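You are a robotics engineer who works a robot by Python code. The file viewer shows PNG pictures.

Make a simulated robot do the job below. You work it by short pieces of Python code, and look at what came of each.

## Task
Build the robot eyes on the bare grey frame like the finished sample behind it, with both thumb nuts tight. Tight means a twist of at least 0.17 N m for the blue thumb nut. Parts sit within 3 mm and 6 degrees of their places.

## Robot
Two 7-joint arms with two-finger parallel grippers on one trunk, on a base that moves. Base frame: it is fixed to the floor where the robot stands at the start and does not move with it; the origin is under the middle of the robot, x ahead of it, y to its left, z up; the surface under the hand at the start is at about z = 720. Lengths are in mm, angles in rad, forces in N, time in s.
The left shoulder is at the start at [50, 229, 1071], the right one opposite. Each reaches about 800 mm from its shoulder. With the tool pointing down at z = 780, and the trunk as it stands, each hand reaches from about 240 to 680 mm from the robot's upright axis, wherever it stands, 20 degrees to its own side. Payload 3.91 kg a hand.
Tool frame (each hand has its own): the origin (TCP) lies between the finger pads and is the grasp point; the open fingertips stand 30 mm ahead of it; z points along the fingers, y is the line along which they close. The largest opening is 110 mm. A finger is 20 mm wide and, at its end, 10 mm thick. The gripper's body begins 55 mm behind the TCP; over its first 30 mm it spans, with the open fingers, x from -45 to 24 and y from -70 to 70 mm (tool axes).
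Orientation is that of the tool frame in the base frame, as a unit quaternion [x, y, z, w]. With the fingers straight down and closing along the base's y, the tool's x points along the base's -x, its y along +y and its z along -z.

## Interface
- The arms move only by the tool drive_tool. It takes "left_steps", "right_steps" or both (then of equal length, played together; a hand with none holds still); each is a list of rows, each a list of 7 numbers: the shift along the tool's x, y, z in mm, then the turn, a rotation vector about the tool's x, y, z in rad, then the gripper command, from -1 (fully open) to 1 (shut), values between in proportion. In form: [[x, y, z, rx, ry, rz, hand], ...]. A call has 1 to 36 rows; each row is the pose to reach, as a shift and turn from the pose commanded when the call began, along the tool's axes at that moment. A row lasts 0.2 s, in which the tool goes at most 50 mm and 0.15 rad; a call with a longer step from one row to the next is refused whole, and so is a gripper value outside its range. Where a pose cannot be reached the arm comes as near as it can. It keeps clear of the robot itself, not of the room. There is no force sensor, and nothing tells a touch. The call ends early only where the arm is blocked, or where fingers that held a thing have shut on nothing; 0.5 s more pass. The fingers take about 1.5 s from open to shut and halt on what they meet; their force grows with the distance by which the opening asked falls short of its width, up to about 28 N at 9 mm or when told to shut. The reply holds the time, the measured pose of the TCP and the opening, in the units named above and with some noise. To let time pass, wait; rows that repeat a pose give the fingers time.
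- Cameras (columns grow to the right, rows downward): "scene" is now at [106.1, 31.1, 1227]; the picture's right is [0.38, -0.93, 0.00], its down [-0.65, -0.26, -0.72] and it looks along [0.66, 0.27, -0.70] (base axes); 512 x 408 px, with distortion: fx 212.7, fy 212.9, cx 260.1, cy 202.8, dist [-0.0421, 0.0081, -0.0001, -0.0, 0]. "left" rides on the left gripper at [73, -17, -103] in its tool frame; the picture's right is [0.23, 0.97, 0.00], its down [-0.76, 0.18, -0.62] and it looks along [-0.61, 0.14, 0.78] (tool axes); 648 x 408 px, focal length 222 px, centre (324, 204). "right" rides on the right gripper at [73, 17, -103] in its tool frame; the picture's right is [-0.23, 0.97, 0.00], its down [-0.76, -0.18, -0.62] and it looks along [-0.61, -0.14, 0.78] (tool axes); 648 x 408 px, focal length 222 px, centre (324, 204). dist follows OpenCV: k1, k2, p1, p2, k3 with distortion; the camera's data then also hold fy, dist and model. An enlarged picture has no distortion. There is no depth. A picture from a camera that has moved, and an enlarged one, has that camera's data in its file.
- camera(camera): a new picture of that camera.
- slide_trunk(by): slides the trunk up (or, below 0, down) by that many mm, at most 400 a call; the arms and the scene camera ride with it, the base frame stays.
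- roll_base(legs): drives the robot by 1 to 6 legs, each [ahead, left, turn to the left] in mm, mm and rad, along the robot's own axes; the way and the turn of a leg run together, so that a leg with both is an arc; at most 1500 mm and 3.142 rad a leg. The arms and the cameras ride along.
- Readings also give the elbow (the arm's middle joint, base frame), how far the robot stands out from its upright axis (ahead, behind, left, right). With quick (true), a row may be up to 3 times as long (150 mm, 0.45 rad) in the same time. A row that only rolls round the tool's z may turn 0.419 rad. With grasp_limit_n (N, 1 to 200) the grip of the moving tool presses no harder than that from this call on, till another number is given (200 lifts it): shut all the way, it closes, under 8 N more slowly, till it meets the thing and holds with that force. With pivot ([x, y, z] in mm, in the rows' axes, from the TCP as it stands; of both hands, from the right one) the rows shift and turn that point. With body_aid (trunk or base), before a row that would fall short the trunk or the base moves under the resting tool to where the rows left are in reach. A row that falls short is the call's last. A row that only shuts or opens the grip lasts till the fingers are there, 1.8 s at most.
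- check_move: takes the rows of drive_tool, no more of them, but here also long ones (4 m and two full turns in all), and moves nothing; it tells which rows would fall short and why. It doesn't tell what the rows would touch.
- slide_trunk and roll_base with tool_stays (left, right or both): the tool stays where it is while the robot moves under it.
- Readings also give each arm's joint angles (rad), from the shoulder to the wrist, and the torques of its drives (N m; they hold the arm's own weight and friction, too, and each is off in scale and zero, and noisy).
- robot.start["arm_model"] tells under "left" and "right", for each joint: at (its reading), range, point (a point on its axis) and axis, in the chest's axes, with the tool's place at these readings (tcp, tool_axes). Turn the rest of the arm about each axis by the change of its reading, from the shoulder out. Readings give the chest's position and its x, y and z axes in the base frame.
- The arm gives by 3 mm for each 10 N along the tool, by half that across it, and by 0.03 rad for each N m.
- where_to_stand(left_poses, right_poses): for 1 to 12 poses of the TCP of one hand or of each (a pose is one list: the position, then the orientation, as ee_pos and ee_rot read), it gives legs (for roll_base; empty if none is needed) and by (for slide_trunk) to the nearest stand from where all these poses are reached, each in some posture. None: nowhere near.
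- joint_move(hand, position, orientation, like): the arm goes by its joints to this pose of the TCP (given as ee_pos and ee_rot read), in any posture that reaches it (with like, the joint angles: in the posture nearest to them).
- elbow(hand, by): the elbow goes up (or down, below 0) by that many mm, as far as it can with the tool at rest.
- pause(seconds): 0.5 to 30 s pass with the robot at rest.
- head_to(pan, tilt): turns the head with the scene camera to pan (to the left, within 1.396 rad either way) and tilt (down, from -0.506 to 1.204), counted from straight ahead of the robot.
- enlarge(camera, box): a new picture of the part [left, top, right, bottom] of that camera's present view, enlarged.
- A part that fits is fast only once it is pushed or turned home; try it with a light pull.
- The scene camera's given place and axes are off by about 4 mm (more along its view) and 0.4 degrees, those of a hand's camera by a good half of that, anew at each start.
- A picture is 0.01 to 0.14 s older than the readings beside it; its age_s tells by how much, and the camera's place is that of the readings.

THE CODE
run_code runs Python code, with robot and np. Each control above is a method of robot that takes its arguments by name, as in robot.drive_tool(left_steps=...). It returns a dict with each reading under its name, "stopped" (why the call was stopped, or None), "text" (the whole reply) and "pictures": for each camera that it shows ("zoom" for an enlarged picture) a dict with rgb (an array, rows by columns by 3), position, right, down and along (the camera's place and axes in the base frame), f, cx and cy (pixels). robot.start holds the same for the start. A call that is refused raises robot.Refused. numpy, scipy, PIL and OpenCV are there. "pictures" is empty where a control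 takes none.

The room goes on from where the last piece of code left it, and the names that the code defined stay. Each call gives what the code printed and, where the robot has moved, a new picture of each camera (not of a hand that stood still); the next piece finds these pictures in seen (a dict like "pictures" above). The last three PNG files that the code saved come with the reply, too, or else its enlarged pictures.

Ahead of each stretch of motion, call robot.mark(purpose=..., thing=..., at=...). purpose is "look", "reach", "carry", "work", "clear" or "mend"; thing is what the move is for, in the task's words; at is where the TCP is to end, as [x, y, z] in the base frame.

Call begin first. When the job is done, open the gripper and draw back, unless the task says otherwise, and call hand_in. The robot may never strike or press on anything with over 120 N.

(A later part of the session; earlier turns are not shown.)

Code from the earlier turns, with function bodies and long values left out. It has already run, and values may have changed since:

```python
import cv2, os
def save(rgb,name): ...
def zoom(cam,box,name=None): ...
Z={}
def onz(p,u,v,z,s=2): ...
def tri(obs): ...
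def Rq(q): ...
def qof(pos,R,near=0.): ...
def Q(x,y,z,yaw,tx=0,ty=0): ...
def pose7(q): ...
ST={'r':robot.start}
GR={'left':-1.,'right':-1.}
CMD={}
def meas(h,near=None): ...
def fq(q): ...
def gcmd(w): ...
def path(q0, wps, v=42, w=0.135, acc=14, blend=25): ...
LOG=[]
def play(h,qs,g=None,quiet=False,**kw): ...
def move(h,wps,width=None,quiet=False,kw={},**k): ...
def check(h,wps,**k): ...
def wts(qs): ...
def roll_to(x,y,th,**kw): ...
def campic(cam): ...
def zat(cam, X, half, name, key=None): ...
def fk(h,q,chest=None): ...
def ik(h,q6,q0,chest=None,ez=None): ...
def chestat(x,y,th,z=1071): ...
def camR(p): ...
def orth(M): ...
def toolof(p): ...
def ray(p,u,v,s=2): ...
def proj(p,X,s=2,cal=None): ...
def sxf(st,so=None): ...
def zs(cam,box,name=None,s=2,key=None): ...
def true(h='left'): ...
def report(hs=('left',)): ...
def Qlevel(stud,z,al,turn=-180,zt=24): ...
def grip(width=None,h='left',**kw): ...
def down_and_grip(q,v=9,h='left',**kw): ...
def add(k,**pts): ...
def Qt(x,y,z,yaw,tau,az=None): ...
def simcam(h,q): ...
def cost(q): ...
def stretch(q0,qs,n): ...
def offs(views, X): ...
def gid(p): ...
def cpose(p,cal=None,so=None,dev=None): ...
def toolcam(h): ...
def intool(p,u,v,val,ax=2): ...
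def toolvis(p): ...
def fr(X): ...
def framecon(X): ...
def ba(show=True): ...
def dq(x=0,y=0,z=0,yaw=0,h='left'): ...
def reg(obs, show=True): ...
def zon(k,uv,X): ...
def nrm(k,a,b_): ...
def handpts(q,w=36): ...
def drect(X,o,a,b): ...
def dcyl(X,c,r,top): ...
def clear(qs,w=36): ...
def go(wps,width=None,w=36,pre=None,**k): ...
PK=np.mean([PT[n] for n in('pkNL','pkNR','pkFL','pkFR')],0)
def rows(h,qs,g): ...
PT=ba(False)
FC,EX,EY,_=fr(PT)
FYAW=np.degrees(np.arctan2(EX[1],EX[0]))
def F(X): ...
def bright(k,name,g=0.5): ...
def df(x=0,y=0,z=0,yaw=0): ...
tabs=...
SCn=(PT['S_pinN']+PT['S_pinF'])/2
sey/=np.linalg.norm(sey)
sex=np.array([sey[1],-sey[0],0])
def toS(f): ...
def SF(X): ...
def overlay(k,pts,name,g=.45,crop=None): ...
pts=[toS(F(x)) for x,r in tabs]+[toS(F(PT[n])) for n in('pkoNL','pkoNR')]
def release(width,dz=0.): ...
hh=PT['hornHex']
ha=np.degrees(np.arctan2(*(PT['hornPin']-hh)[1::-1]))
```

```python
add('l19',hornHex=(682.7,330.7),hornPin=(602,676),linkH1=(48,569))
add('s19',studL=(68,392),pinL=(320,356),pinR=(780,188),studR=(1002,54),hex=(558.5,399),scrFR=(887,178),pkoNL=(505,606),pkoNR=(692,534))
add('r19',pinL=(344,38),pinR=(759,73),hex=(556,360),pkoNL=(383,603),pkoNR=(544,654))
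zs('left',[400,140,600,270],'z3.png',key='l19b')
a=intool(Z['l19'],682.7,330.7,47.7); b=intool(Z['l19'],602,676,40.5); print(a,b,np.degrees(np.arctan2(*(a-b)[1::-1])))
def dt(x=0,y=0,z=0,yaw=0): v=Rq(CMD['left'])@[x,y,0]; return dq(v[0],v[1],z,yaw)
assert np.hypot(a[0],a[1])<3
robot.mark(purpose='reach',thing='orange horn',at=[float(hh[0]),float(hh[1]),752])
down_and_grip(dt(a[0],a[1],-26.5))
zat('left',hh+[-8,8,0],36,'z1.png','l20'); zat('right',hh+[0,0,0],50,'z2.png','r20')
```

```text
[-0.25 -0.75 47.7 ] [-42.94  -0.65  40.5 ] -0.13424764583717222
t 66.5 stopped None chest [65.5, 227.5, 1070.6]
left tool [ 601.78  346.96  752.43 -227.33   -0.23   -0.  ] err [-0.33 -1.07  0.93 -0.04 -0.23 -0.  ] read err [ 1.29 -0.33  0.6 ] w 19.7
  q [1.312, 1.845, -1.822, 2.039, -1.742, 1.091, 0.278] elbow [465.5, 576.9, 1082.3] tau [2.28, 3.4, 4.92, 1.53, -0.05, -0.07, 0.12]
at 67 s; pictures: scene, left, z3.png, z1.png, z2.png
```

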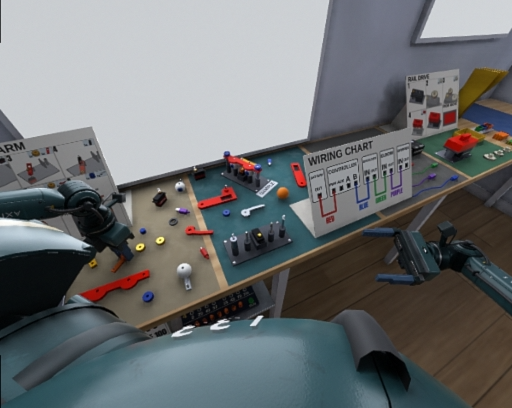

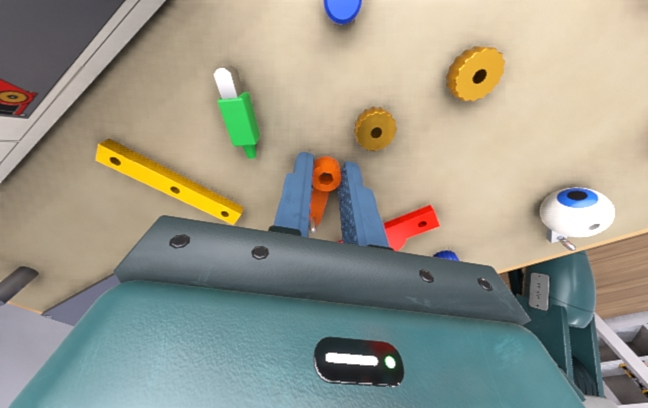

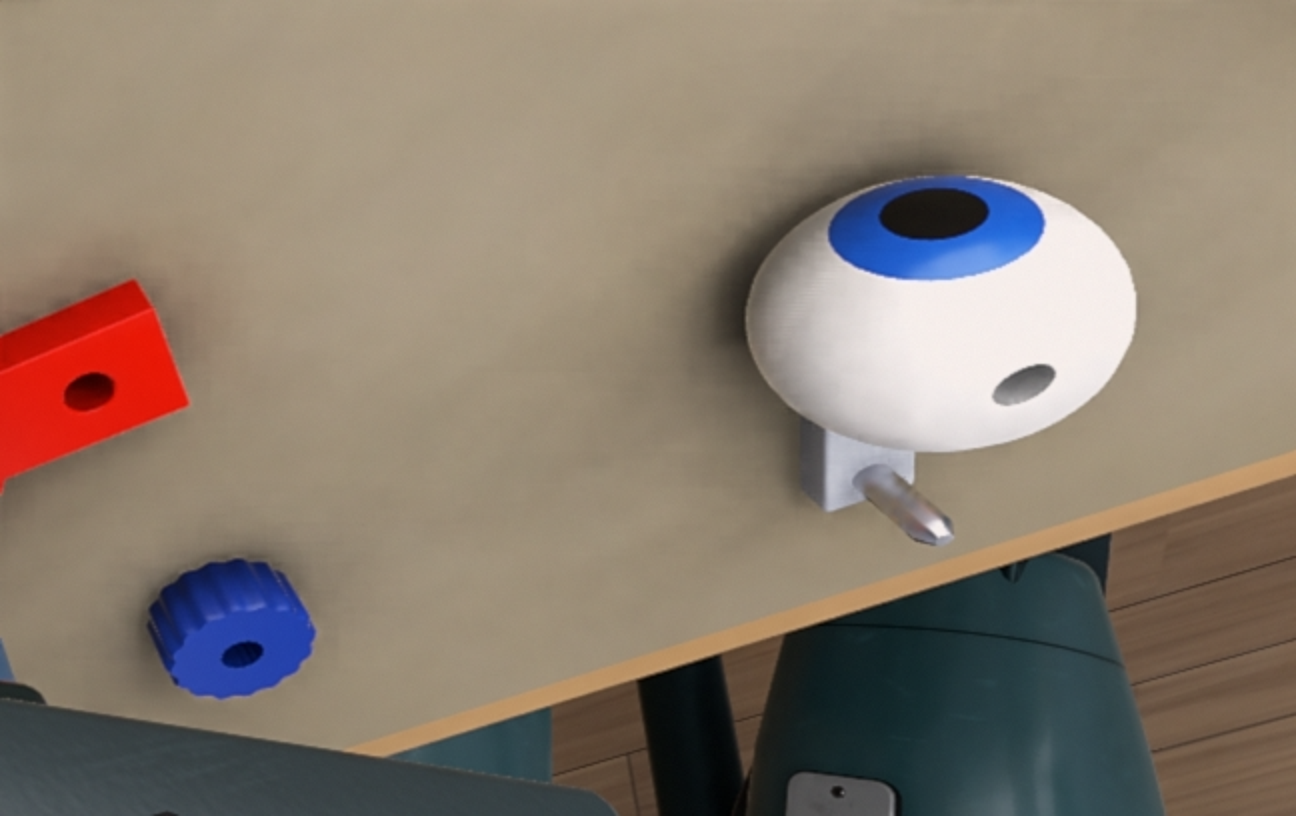

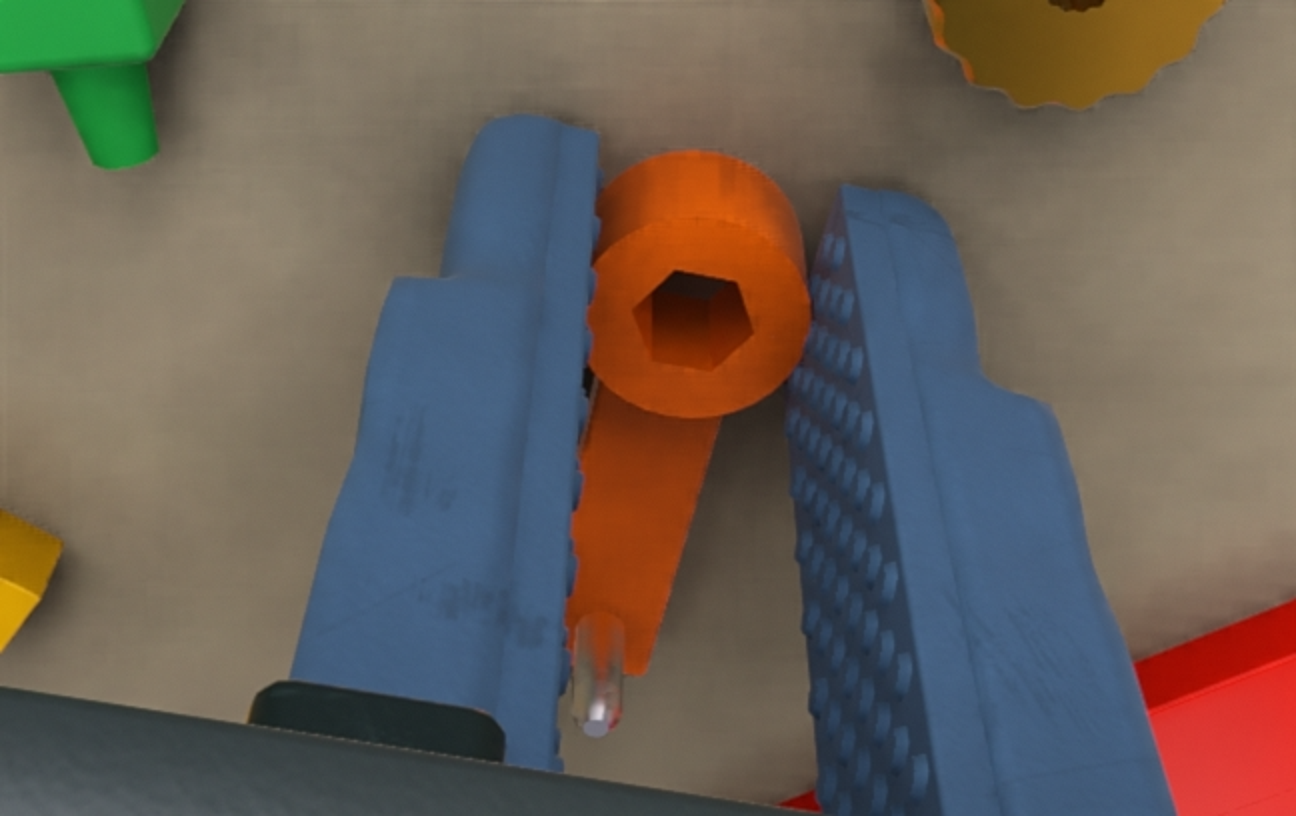

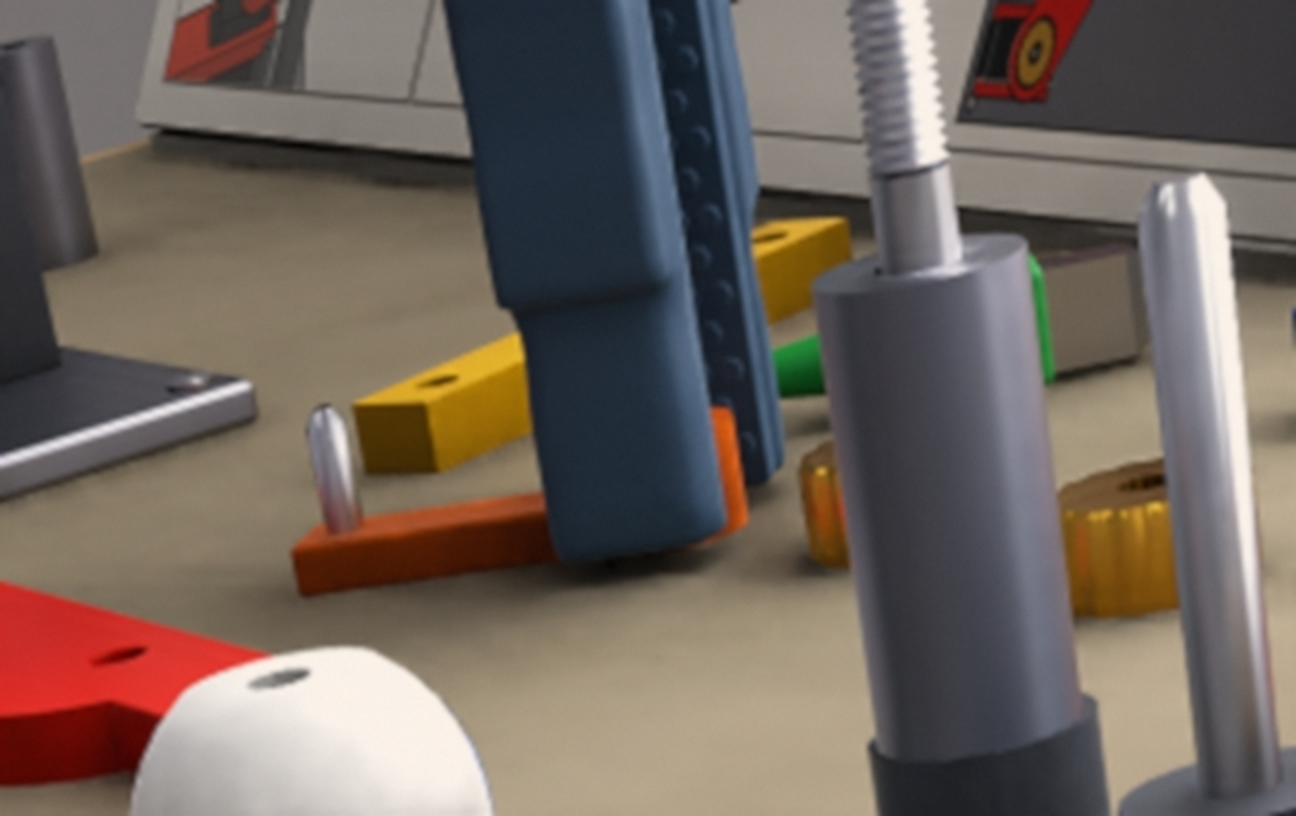

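```python
add('l19b',eye1=(1024,385),eye1pin=(944,538),nutL=(242,654),browH1=(90,391))
def refit():
    global PT,FC,EX,EY,FYAW
    PT=ba(False); FC,EX,EY,_=fr(PT); FYAW=np.degrees(np.arctan2(EX[1],EX[0])); print('frame',FC,FYAW)
refit(); print('hex',F(PT['hex']),'horn',PT['hornHex'],PT['hornPin'],'eye1',PT['eye1'],PT['eye1pin'])
for k in('l11','l13','l19'): P,R=toolvis(Z[k]); print(k,fq(qof(P,R,Z[k]['cmd']['left'][3])-Z[k]['cmd']['left']))
a=intool(Z['l20'],693,321,20.8); b=intool(Z['l20'],595,728,13.8); print(a,b,np.degrees(np.arctan2(*(a-b)[1::-1])))
Y=FYAW-360; hx=PT['hex']+EX*a[0]+[0.3,-0.2,0]
robot.mark(purpose='carry',thing='orange horn',at=[float(hx[0]),float(hx[1]),793])
go([dq(0,0,45),Q(hx[0]+60,hx[1]+100,865,Y+35),Q(hx[0],hx[1],860,Y),Q(hx[0],hx[1],811,Y)],v=[18,42,36,12],w=20,acc=10,blend=22)
zat('left',hx+[0,0,10],52,'z1.png','l21'); zat('right',hx+[10,0,5],42,None,'r21'); bright('r21','z2.png',.7); zat('scene',hx+[10,0,10],45,'z3.png','s21')
```

```text
left [-1.91 -0.83 -1.39 -1.48  2.21  2.38]
right [ 0.51  0.9  -0.89  1.56 -2.07  0.55]
scene [-2.48  0.77 -6.62 -2.08  0.2   1.06]
ft [ 9.65 55.64 29.86] stands [-0.06  0.34  0.01 -0.2   0.62 -0.31] rms 0.5496788847882501
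frame [462.38   4.94 812.17] -3.3528053899355847
hex [ -0.48  -0.33 770.92] horn [601.49 347.4  731.4 ] [572.97 378.38 739.09] eye1 [476.46 214.11 749.16] [434.62 217.06 738.82]
l11 [ 0.64 -0.05 -0.01  0.2   0.    0.04]
l13 [-0.48  0.29  0.11 -0.08  0.01  0.14]
l19 [-0.65 -0.39  1.11 -0.09 -0.27 -0.01]
[-1.32 -0.06 20.8 ] [-44.54   0.32  13.8 ] -0.5073610011920288
clear: poster 89 chart 97 studs 12 jig 102 sample 193 minz 730
26 every row is in reach
t 72.0 stopped None chest [65.5, 227.4, 1070.2]
left tool [ 458.83    4.88  811.46 -363.49   -0.18    0.15] err [-2.04  0.37  0.46 -0.14 -0.18  0.15] read err [-0.87  0.69  2.3 ] w 19.7
  q [1.426, 0.761, -1.616, 1.918, -1.719, 1.47, -1.155] elbow [580.1, 278.8, 1033.7] tau [11.01, 1.37, 6.12, 1.47, -0.1, -0.17, 0.08]
at 72 s; pictures: scene, left, z1.png, z2.png, z3.png
```

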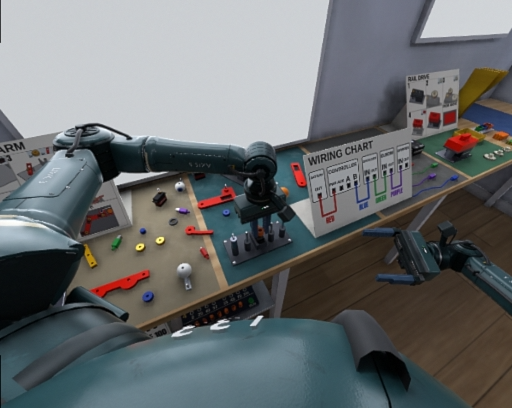

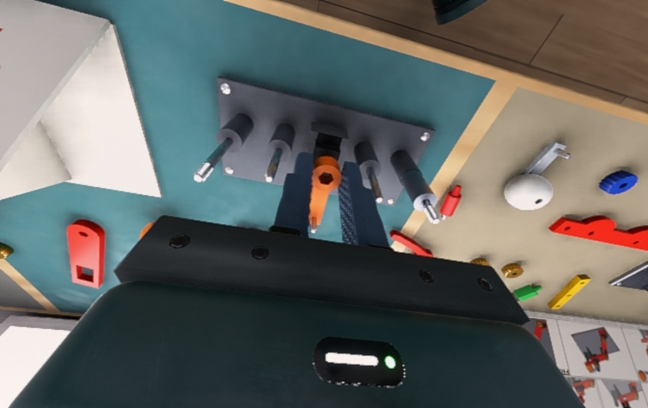

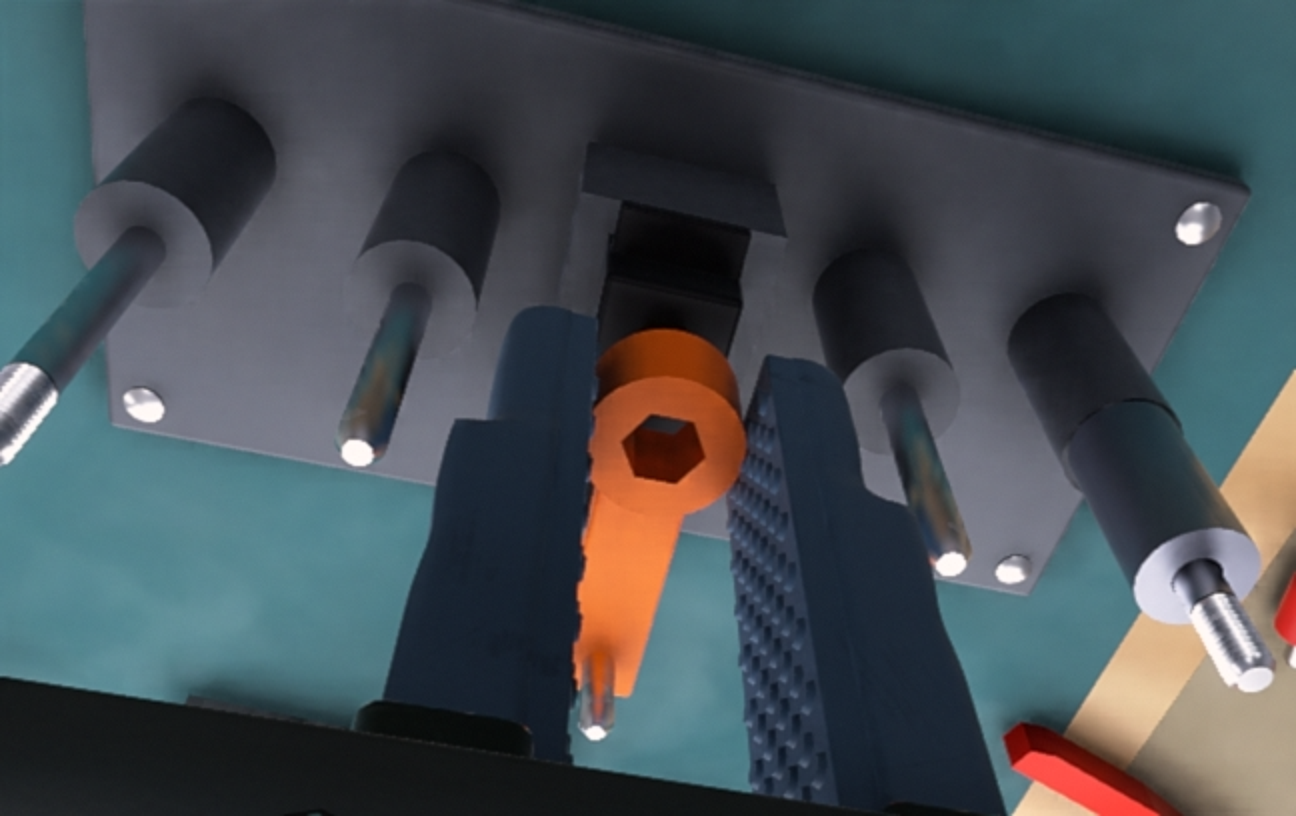

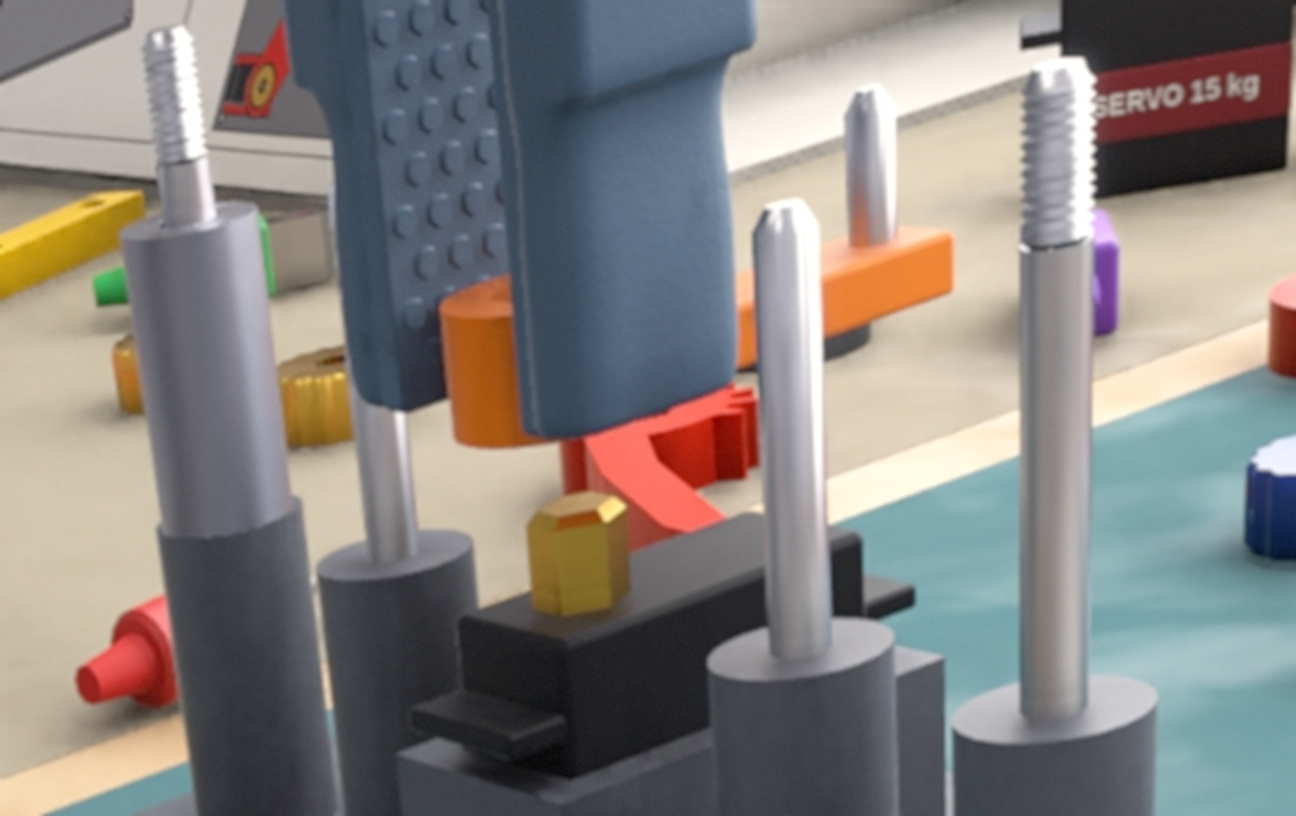

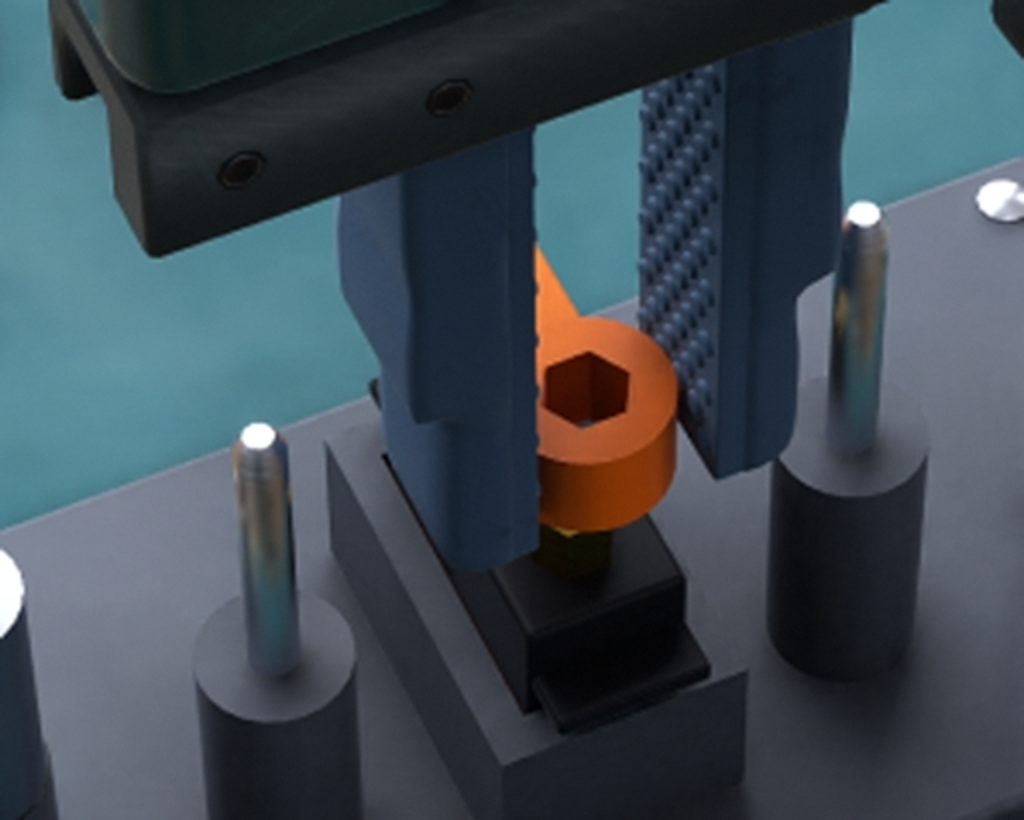

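```python
reg({'l21':dict(pinR=(358,453),pinL=(950,564),studL=(1254,679),scrNL=(1199,223),scrFL=(1013,569),scrFR=(143,404),pkoNL=(787,238),pkoNR=(582,192))})
reg({'s21':dict(pinL=(258,436),pinR=(864,214),pkoNL=(502,767),pkoNR=(748,670))})
reg({'r21':dict(studL=(167,29),studR=(1059,63),pinR=(786,203),hex=(578,503))})
P,R=toolvis(Z['l21']); print('tool-cmd',fq(qof(P,R,-6.3)-CMD['left']))
print('pin',F(tri([('l21',596,732),('r21',870,88)])[0]),tri([('l21',596,732),('r21',870,88)])[1])
print('hub',F(tri([('l21',664,449),('s21',586,389)])[0]),F(onz(Z['l21'],664,449,P[2]-20.8)),F(onz(Z['s21'],586,389,P[2]-20.8)),'hex',F(PT['hex']))
offs([('r21',(448,378),(578,503))],PT['hex'])
print(zon('r21',(441,308),PT['hex']),zon('r21',(455,436),PT['hex']))
```

```text
reg ['l21'] [-0.7  -0.41  0.86  0.58 -0.53  0.39] res [-0.7 -0.7  0.  -0.2  0.3 -0.  -0.2  0.3  0.8  0.5  0.9  0.7  0.4  0.3 -0.7 -0. ]
reg ['s21'] [ 0.13  0.21 -0.12  0.08 -0.1   0.06] res [-0.1  0.4  0.2  0.5 -0.4 -0.4  0.2 -0.4]
reg ['r21'] [ 0.78 -0.38  0.61  0.42 -0.06 -0.14] res [ 0.2  0.4  0.6  0.   0.4  0.5 -1.2 -1. ]
tool-cmd [-2.69  0.05  1.37 -0.12 -0.14  0.12]
pin [ 38.98  -0.52 799.6 ] [0.04 0.04]
hub [ -3.27  -0.74 792.16] [ -2.97  -0.66 791.57] [ -2.79  -0.93 791.57] hex [ -0.48  -0.33 770.92]
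r21 az 51.6 off(left+) 12.12 z part 784.66 z target 770.74
offset [-9.51  7.53] res [0.]
791.1434542672375 779.1470274971965
at 72 s; pictures: none, as the robot has not moved
```

```python
move('left',[df(2.6,0.4,-3.5),df(2.6,0.4,-12.5)],v=[4,3],acc=3,blend=1)
zat('left',hx+[0,0,10],52,'z1.png','l22'); zat('right',hx+[10,0,5],42,None,'r22'); bright('r22','z2.png',.7); zat('scene',hx+[10,0,10],45,'z3.png','s22')
```

```text
t 73.4 stopped None chest [65.1, 227.7, 1070.4]
left tool [ 463.82    4.61  803.71 -363.37   -0.14    0.2 ] err [ 0.34 -0.15  5.21 -0.01 -0.14  0.2 ] read err [0.51 1.04 4.8 ] w 19.7
  q [1.408, 0.766, -1.623, 1.901, -1.737, 1.45, -1.175] elbow [576.5, 282.1, 1032.2] tau [7.53, 1.7, 3.24, 1.27, -0.29, -0.19, 0.0]
at 73 s; pictures: scene, left, z1.png, z2.png, z3.png
```

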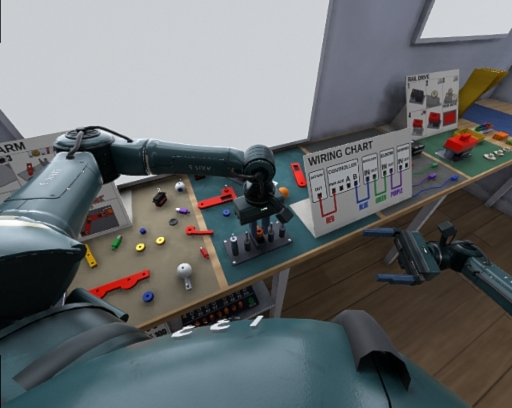

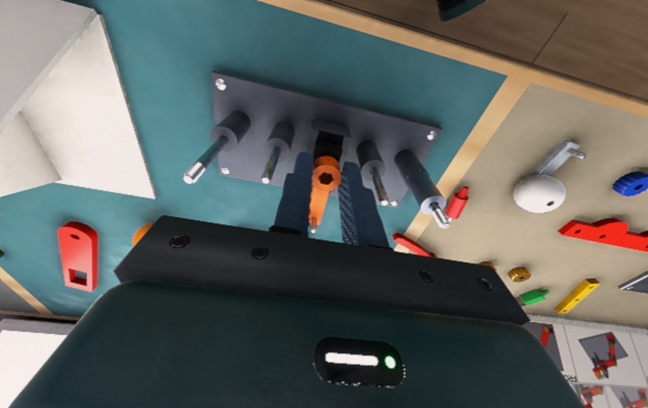

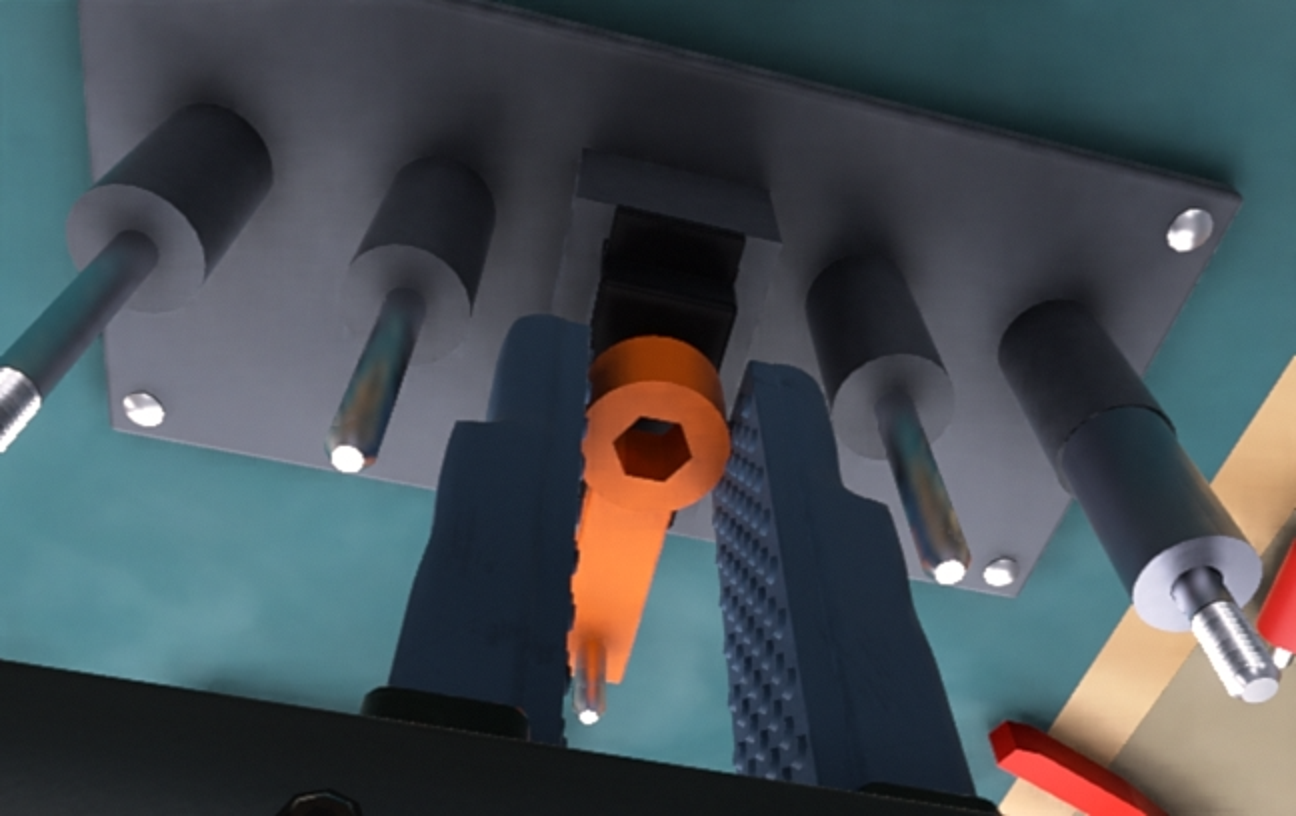

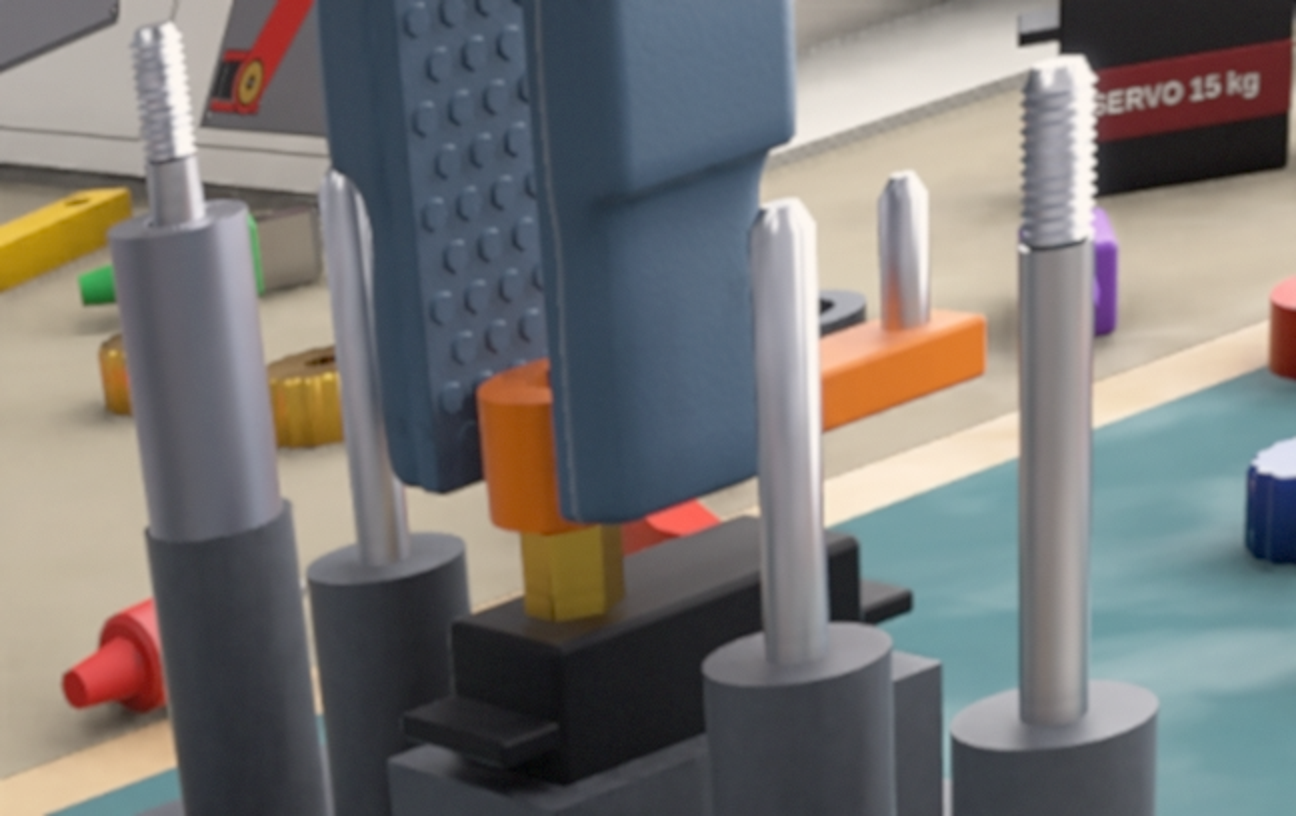

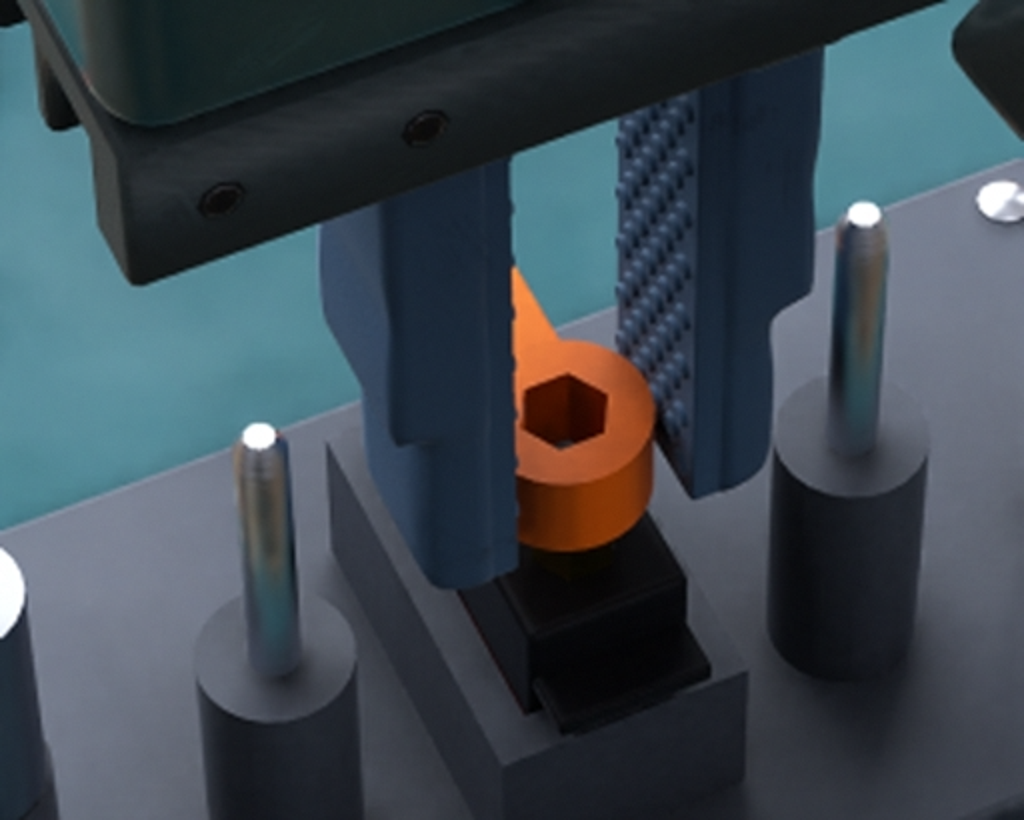

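```python
reg({'l22':dict(pinR=(348,459),pinL=(949,571),studL=(1260,690),scrNL=(1190,230),scrFL=(1000,572),scrFR=(143,409),pkoNL=(783,243),pkoNR=(575,196))})
reg({'s22':dict(pinL=(259,436),pinR=(864,214),pkoNL=(503,768),pkoNR=(748,670))})
reg({'r22':dict(studL=(156,26),studR=(1059,61),pinR=(783,203))})
P,R=toolvis(Z['l22']); print('tool-cmd',fq(qof(P,R,-6.3)-CMD['left']))
print('pin',F(tri([('l22',589,716),('r22',903,174)])[0]))
print('hub',F(tri([('l22',653,450),('s22',565,410)])[0]),F(onz(Z['l22'],653,450,P[2]-20.5)),'hex',F(PT['hex']))
print(intool(Z['l22'],653,450,20.8),intool(Z['l22'],589,716,13.8))
for h,c,r in LOG[-14:]: print(r['t'],r['chest position'],r['robot x, y, heading'],np.array(r['left_ee_pos'])-c[:3],r['right_ee_pos'])
print(ST['r']['text'])
```

```text
reg ['l22'] [-0.69  0.02 -0.53  0.21 -0.26  0.01] res [-0.5 -0.8  0.5  0.3 -0.2 -0.4 -0.3  0.1  0.7  0.3 -0.   0.2 -0.5  0.3  0.5  0.2]
reg ['s22'] [ 0.16  0.21 -0.14  0.1  -0.15  0.01] res [-0.2  0.5  0.4  0.8 -0.7 -1.   0.5 -0.3]
reg ['r22'] [ 0.58 -0.68  0.64  0.26 -0.27 -0.31] res [-0.1 -0.   0.3  0.  -0.1 -0.1]
tool-cmd [-0.32 -0.1   4.71 -0.01 -0.12  0.18]
pin [ 43.79  -0.06 790.56]
hub [  1.6   -0.36 783.21] [  1.92  -0.28 782.71] hex [ -0.48  -0.33 770.92]
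[-1.37  0.04 20.8 ] [-44.27   0.44  13.8 ]
36.2 [66.4, 226.0, 1070.5] [63.7, 225.8, -0.879] [1.6 0.5 0.4] [256.1, -215.6, 795.8]
38.3 [66.4, 226.0, 1070.5] [63.7, 225.8, -0.879] [ 1.7  1.  -0.2] [256.2, -215.6, 795.8]
40.1 [66.4, 226.0, 1070.5] [63.7, 225.8, -0.879] [ 0.3  1.5 -1.1] [256.2, -215.6, 795.8]
50.8 [65.8, 225.6, 1069.7] [63.7, 225.8, -0.879] [-0.58  1.06  0.1 ] [256.1, -215.7, 796.0]
52.4 [65.6, 225.6, 1069.7] [63.6, 225.8, -0.879] [0.7  0.97 0.2 ] [257.4, -215.8, 794.1]
54.1 [65.1, 227.3, 1069.0] [63.7, 225.8, -0.879] [1.1  1.17 3.2 ] [257.1, -215.8, 794.2]
55.1 [66.5, 226.1, 1068.9] [63.7, 225.7, -0.879] [-0.2   0.57  1.8 ] [257.7, -215.9, 794.1]
56.0 [66.2, 226.7, 1070.6] [63.7, 225.8, -0.879] [0.6  0.37 9.9 ] [257.0, -215.3, 794.6]
57.6 [65.8, 225.4, 1070.1] [63.7, 225.8, -0.879] [-0.5   0.07  2.1 ] [257.5, -216.0, 794.2]
58.9 [65.8, 225.5, 1070.1] [63.7, 225.8, -0.879] [0.2  0.87 1.8 ] [257.6, -215.8, 794.0]
64.7 [65.5, 227.4, 1070.6] [63.7, 225.8, -0.879] [1.07 1.37 1.6 ] [257.6, -215.8, 794.0]
66.5 [65.5, 227.5, 1070.6] [63.7, 225.8, -0.879] [ 1.29 -0.33  0.6 ] [257.5, -215.9, 794.0]
72.0 [65.5, 227.4, 1070.2] [63.7, 225.8, -0.879] [-0.87  0.69  2.3 ] [257.5, -215.8, 794.0]
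73.4 [65.1, 227.7, 1070.4] [63.7, 225.8, -0.879] [0.51 1.04 4.8 ] [257.2, -215.7, 794.2]
t: 73.4
left_ee_pos: [464.0, 5.8, 803.3]
left_ee_rot: [0.03, 1.0, -0.001, 0.0]
left_grip_width: 19.7
left_joint angles: [1.408, 0.766, -1.623, 1.901, -1.737, 1.45, -1.175]
left_joint torques: [7.53, 1.7, 3.24, 1.27, -0.29, -0.19, 0.0]
left_elbow: [576.5, 282.1, 1032.2]
right_ee_pos: [257.2, -215.7, 794.2]
right_ee_rot: [0.615, 0.361, 0.622, -0.324]
right_grip_width: 109.6
right_joint angles: [0.86, 0.63, -1.182, 1.021, -0.456, 1.529, -1.96]
right_joint torques: [10.82, 1.84, 2.79, 1.15, 0.88, -0.02, 0.01]
right_elbow: [-78.6, -220.7, 903.7]
left joints allow a turn about the tool's z of: [1.745, -4.189]
trunk travel left (down, up): [-291.0, 212.0]
robot x, y, heading: [63.7, 225.8, -0.879]
stands out: [573.0, 295.0, 490.0, 464.0]
chest position: [65.1, 227.7, 1070.4]
chest axes: [[0.6372, -0.7707, 0.0006], [0.7707, 0.6372, 0.0002], [-0.0005, 0.0003, 1.0]]
head pan, tilt: [0.384, 0.771]
at 73 s; pictures: none, as the robot has not moved
```

```python
robot.mark(purpose='work',thing='orange horn',at=[float(hx[0]),float(hx[1]),793])
play('left',[df(-0.4,0,1.8),df(-1.1,0,2.6),df(-1.8,0,2.6),df(-2.1,0,2.0),df(-2.1,0,0.5),df(-2.0,0,-0.5)])
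zat('right',hx+[10,0,5],42,None,'r23'); bright('r23','z2.png',.7); zat('scene',hx+[10,0,10],45,'z3.png','s23')
```

```text
t 74.7 stopped None chest [65.1, 227.8, 1070.3]
left tool [ 463.56    3.95  803.83 -363.36   -0.24    0.01] err [ 2.07 -0.93  5.83 -0.   -0.24  0.01] read err [1.61 1.12 5.  ] w 19.7
  q [1.408, 0.766, -1.623, 1.904, -1.738, 1.452, -1.169] elbow [576.5, 282.1, 1032.2] tau [7.53, 0.38, 3.62, 0.98, -0.06, -0.38, 0.05]
at 75 s; pictures: scene, z2.png, z3.png
```

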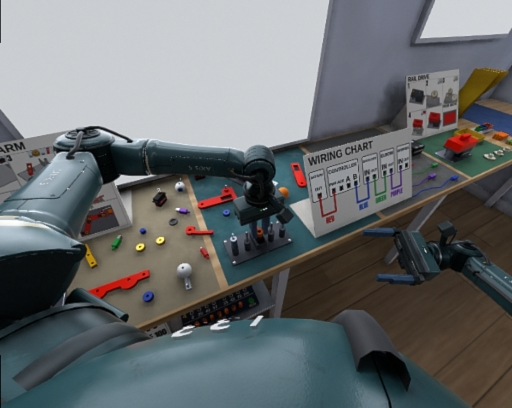

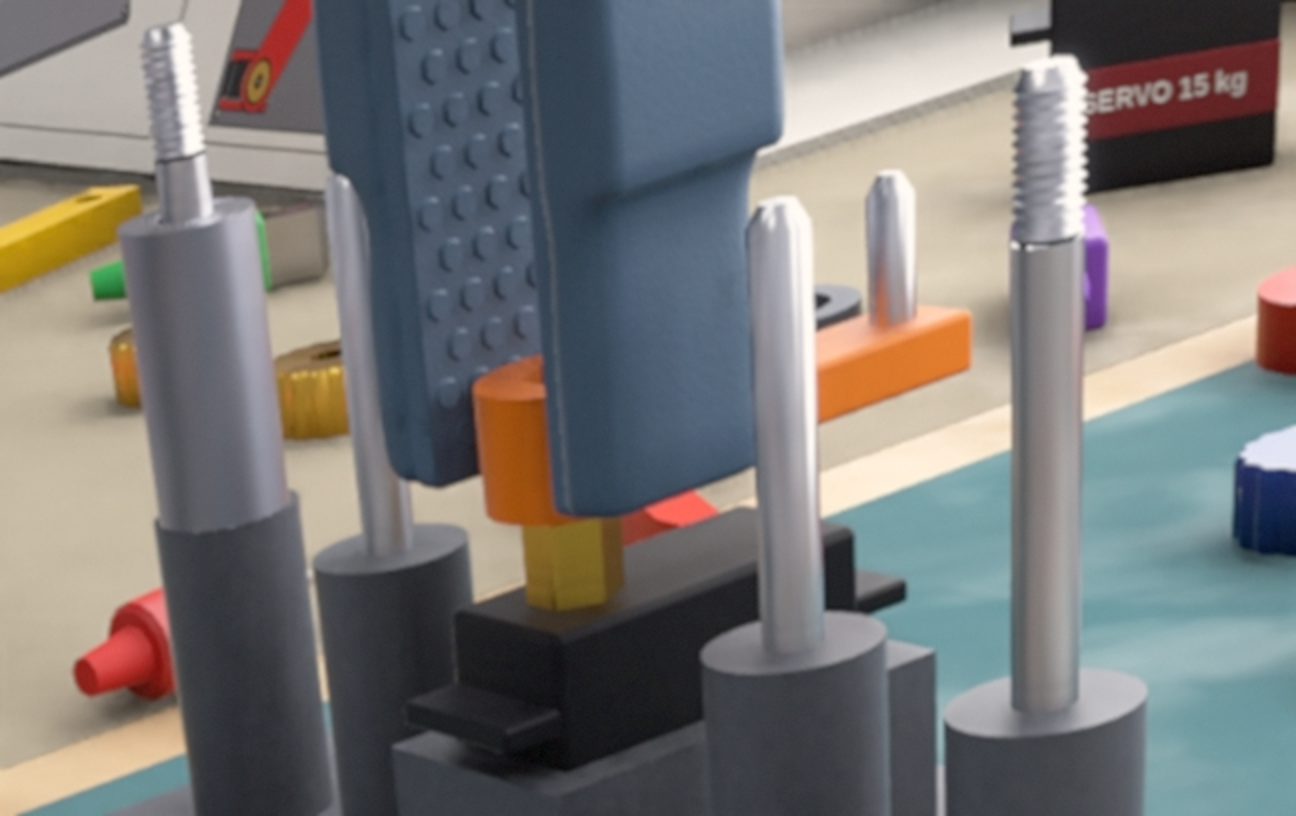

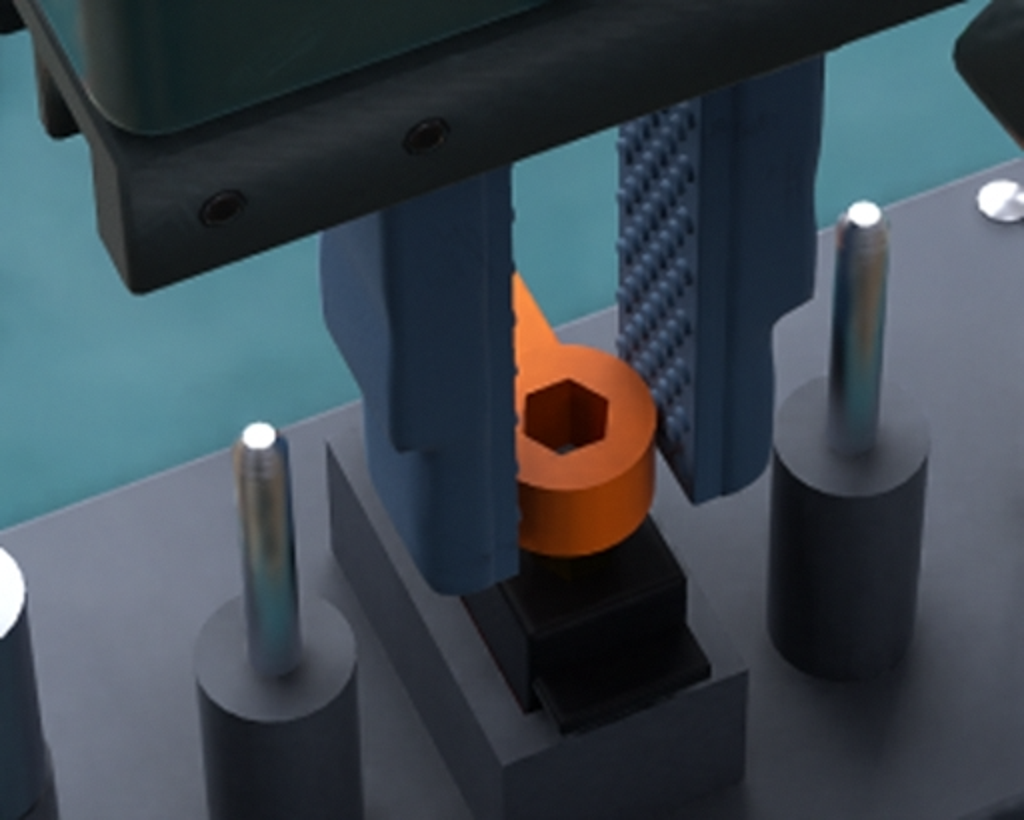

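```python
play('left',[df(-0.1,0,3),df(-0.4,0,5.3),df(-0.5,0,5.0),df(-0.5,0,3.5),df(-0.4,0,2),df(-0.3,0,0.5)])
zat('right',hx+[10,0,5],42,None,'r24'); bright('r24','z2.png',.7); zat('scene',hx+[10,0,10],45,'z3.png','s24')
```

```text
t 76.2 stopped None chest [65.5, 227.4, 1070.2]
left tool [ 460.22    5.8   800.87 -363.38   -0.08    0.09] err [-0.97  0.9   2.37 -0.03 -0.08  0.09] read err [-0.09 -0.89  1.4 ] w 19.7
  q [1.401, 0.764, -1.625, 1.906, -1.744, 1.449, -1.166] elbow [576.4, 281.0, 1030.2] tau [10.99, 1.88, 5.87, 1.77, -0.09, -0.17, 0.12]
at 76 s; pictures: scene, left, z2.png, z3.png
```

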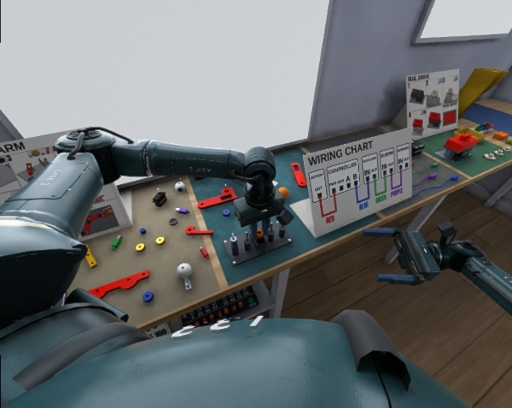

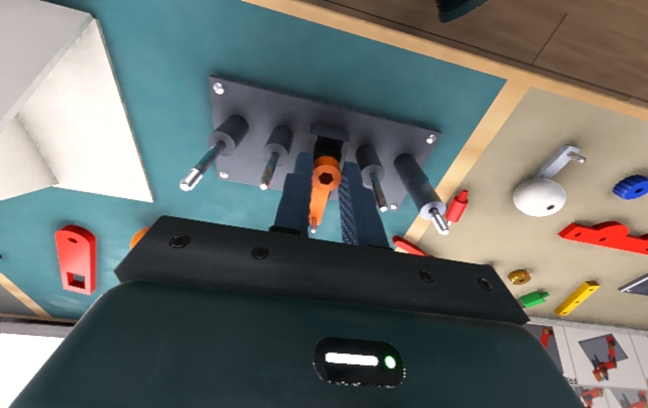

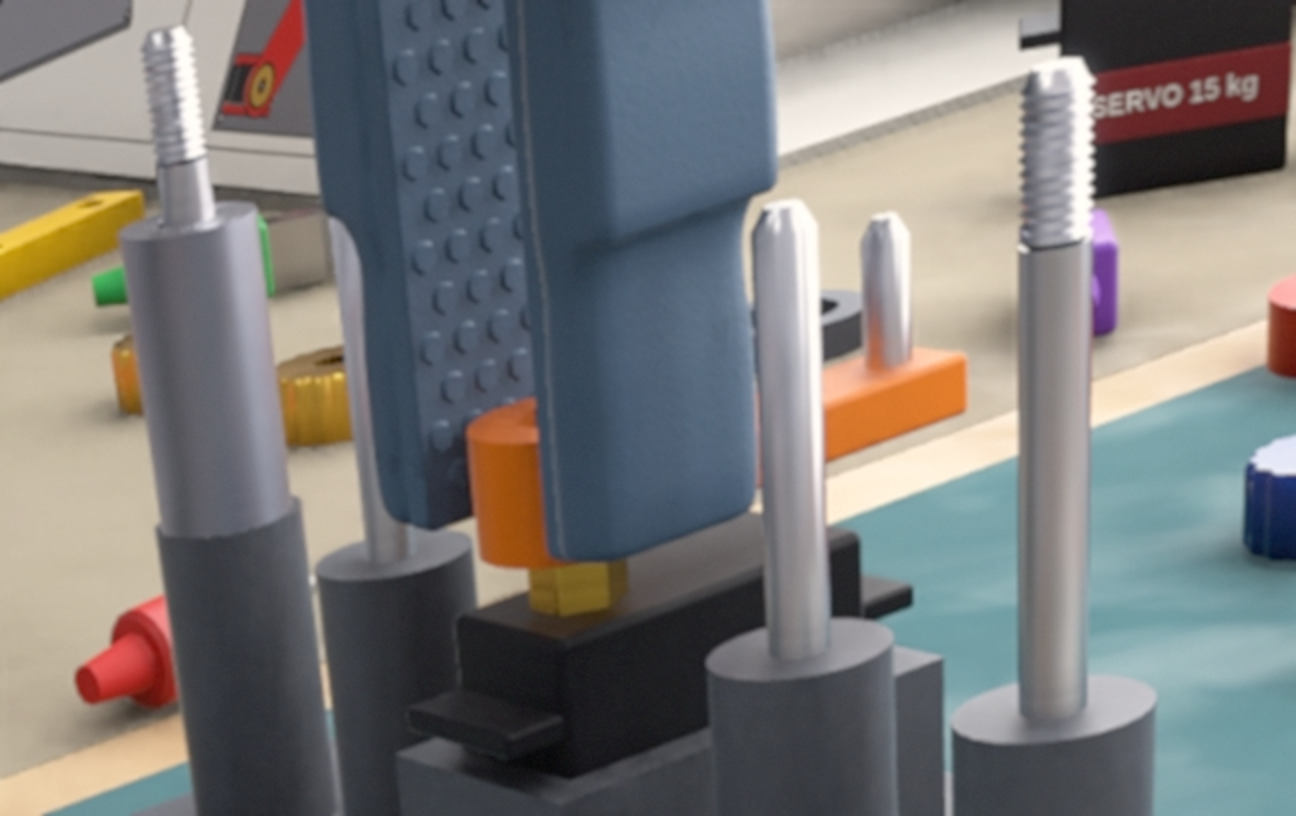

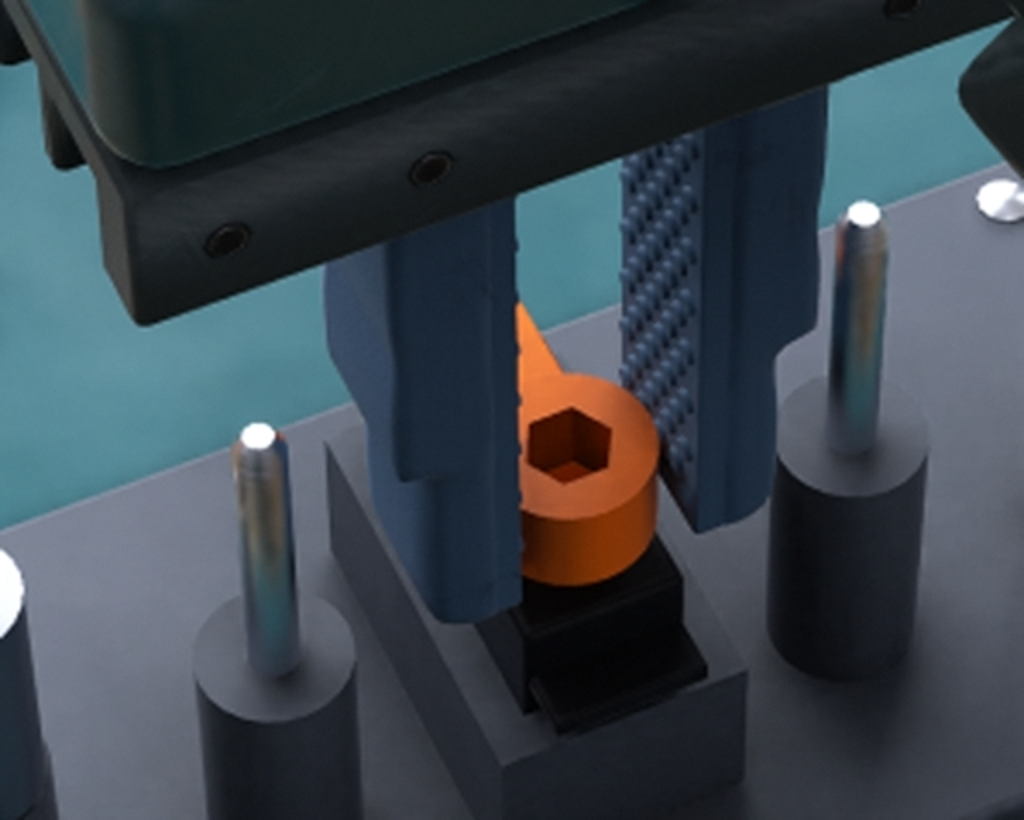

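```python
robot.mark(purpose='work',thing='orange horn',at=[float(hx[0]),float(hx[1]),793])
move('left',[df(0,0,-10)],v=3.5,acc=3)
zat('right',hx+[10,0,5],42,None,'r25'); bright('r25','z2.png',.7); zat('left',hx+[10,0,10],45,'z3.png','l25')
```

```text
t 77.4 stopped None chest [65.0, 227.9, 1070.4]
left tool [ 461.63    5.46  794.59 -363.48   -0.14   -0.02] err [ 0.44  0.56  6.09 -0.13 -0.14 -0.02] read err [ 0.71 -0.59  4.8 ] w 19.7
  q [1.389, 0.759, -1.63, 1.895, -1.758, 1.44, -1.169] elbow [576.5, 280.9, 1026.5] tau [8.37, 0.62, 3.88, 1.58, -0.08, -0.43, 0.18]
at 77 s; pictures: scene, left, z2.png, z3.png
```

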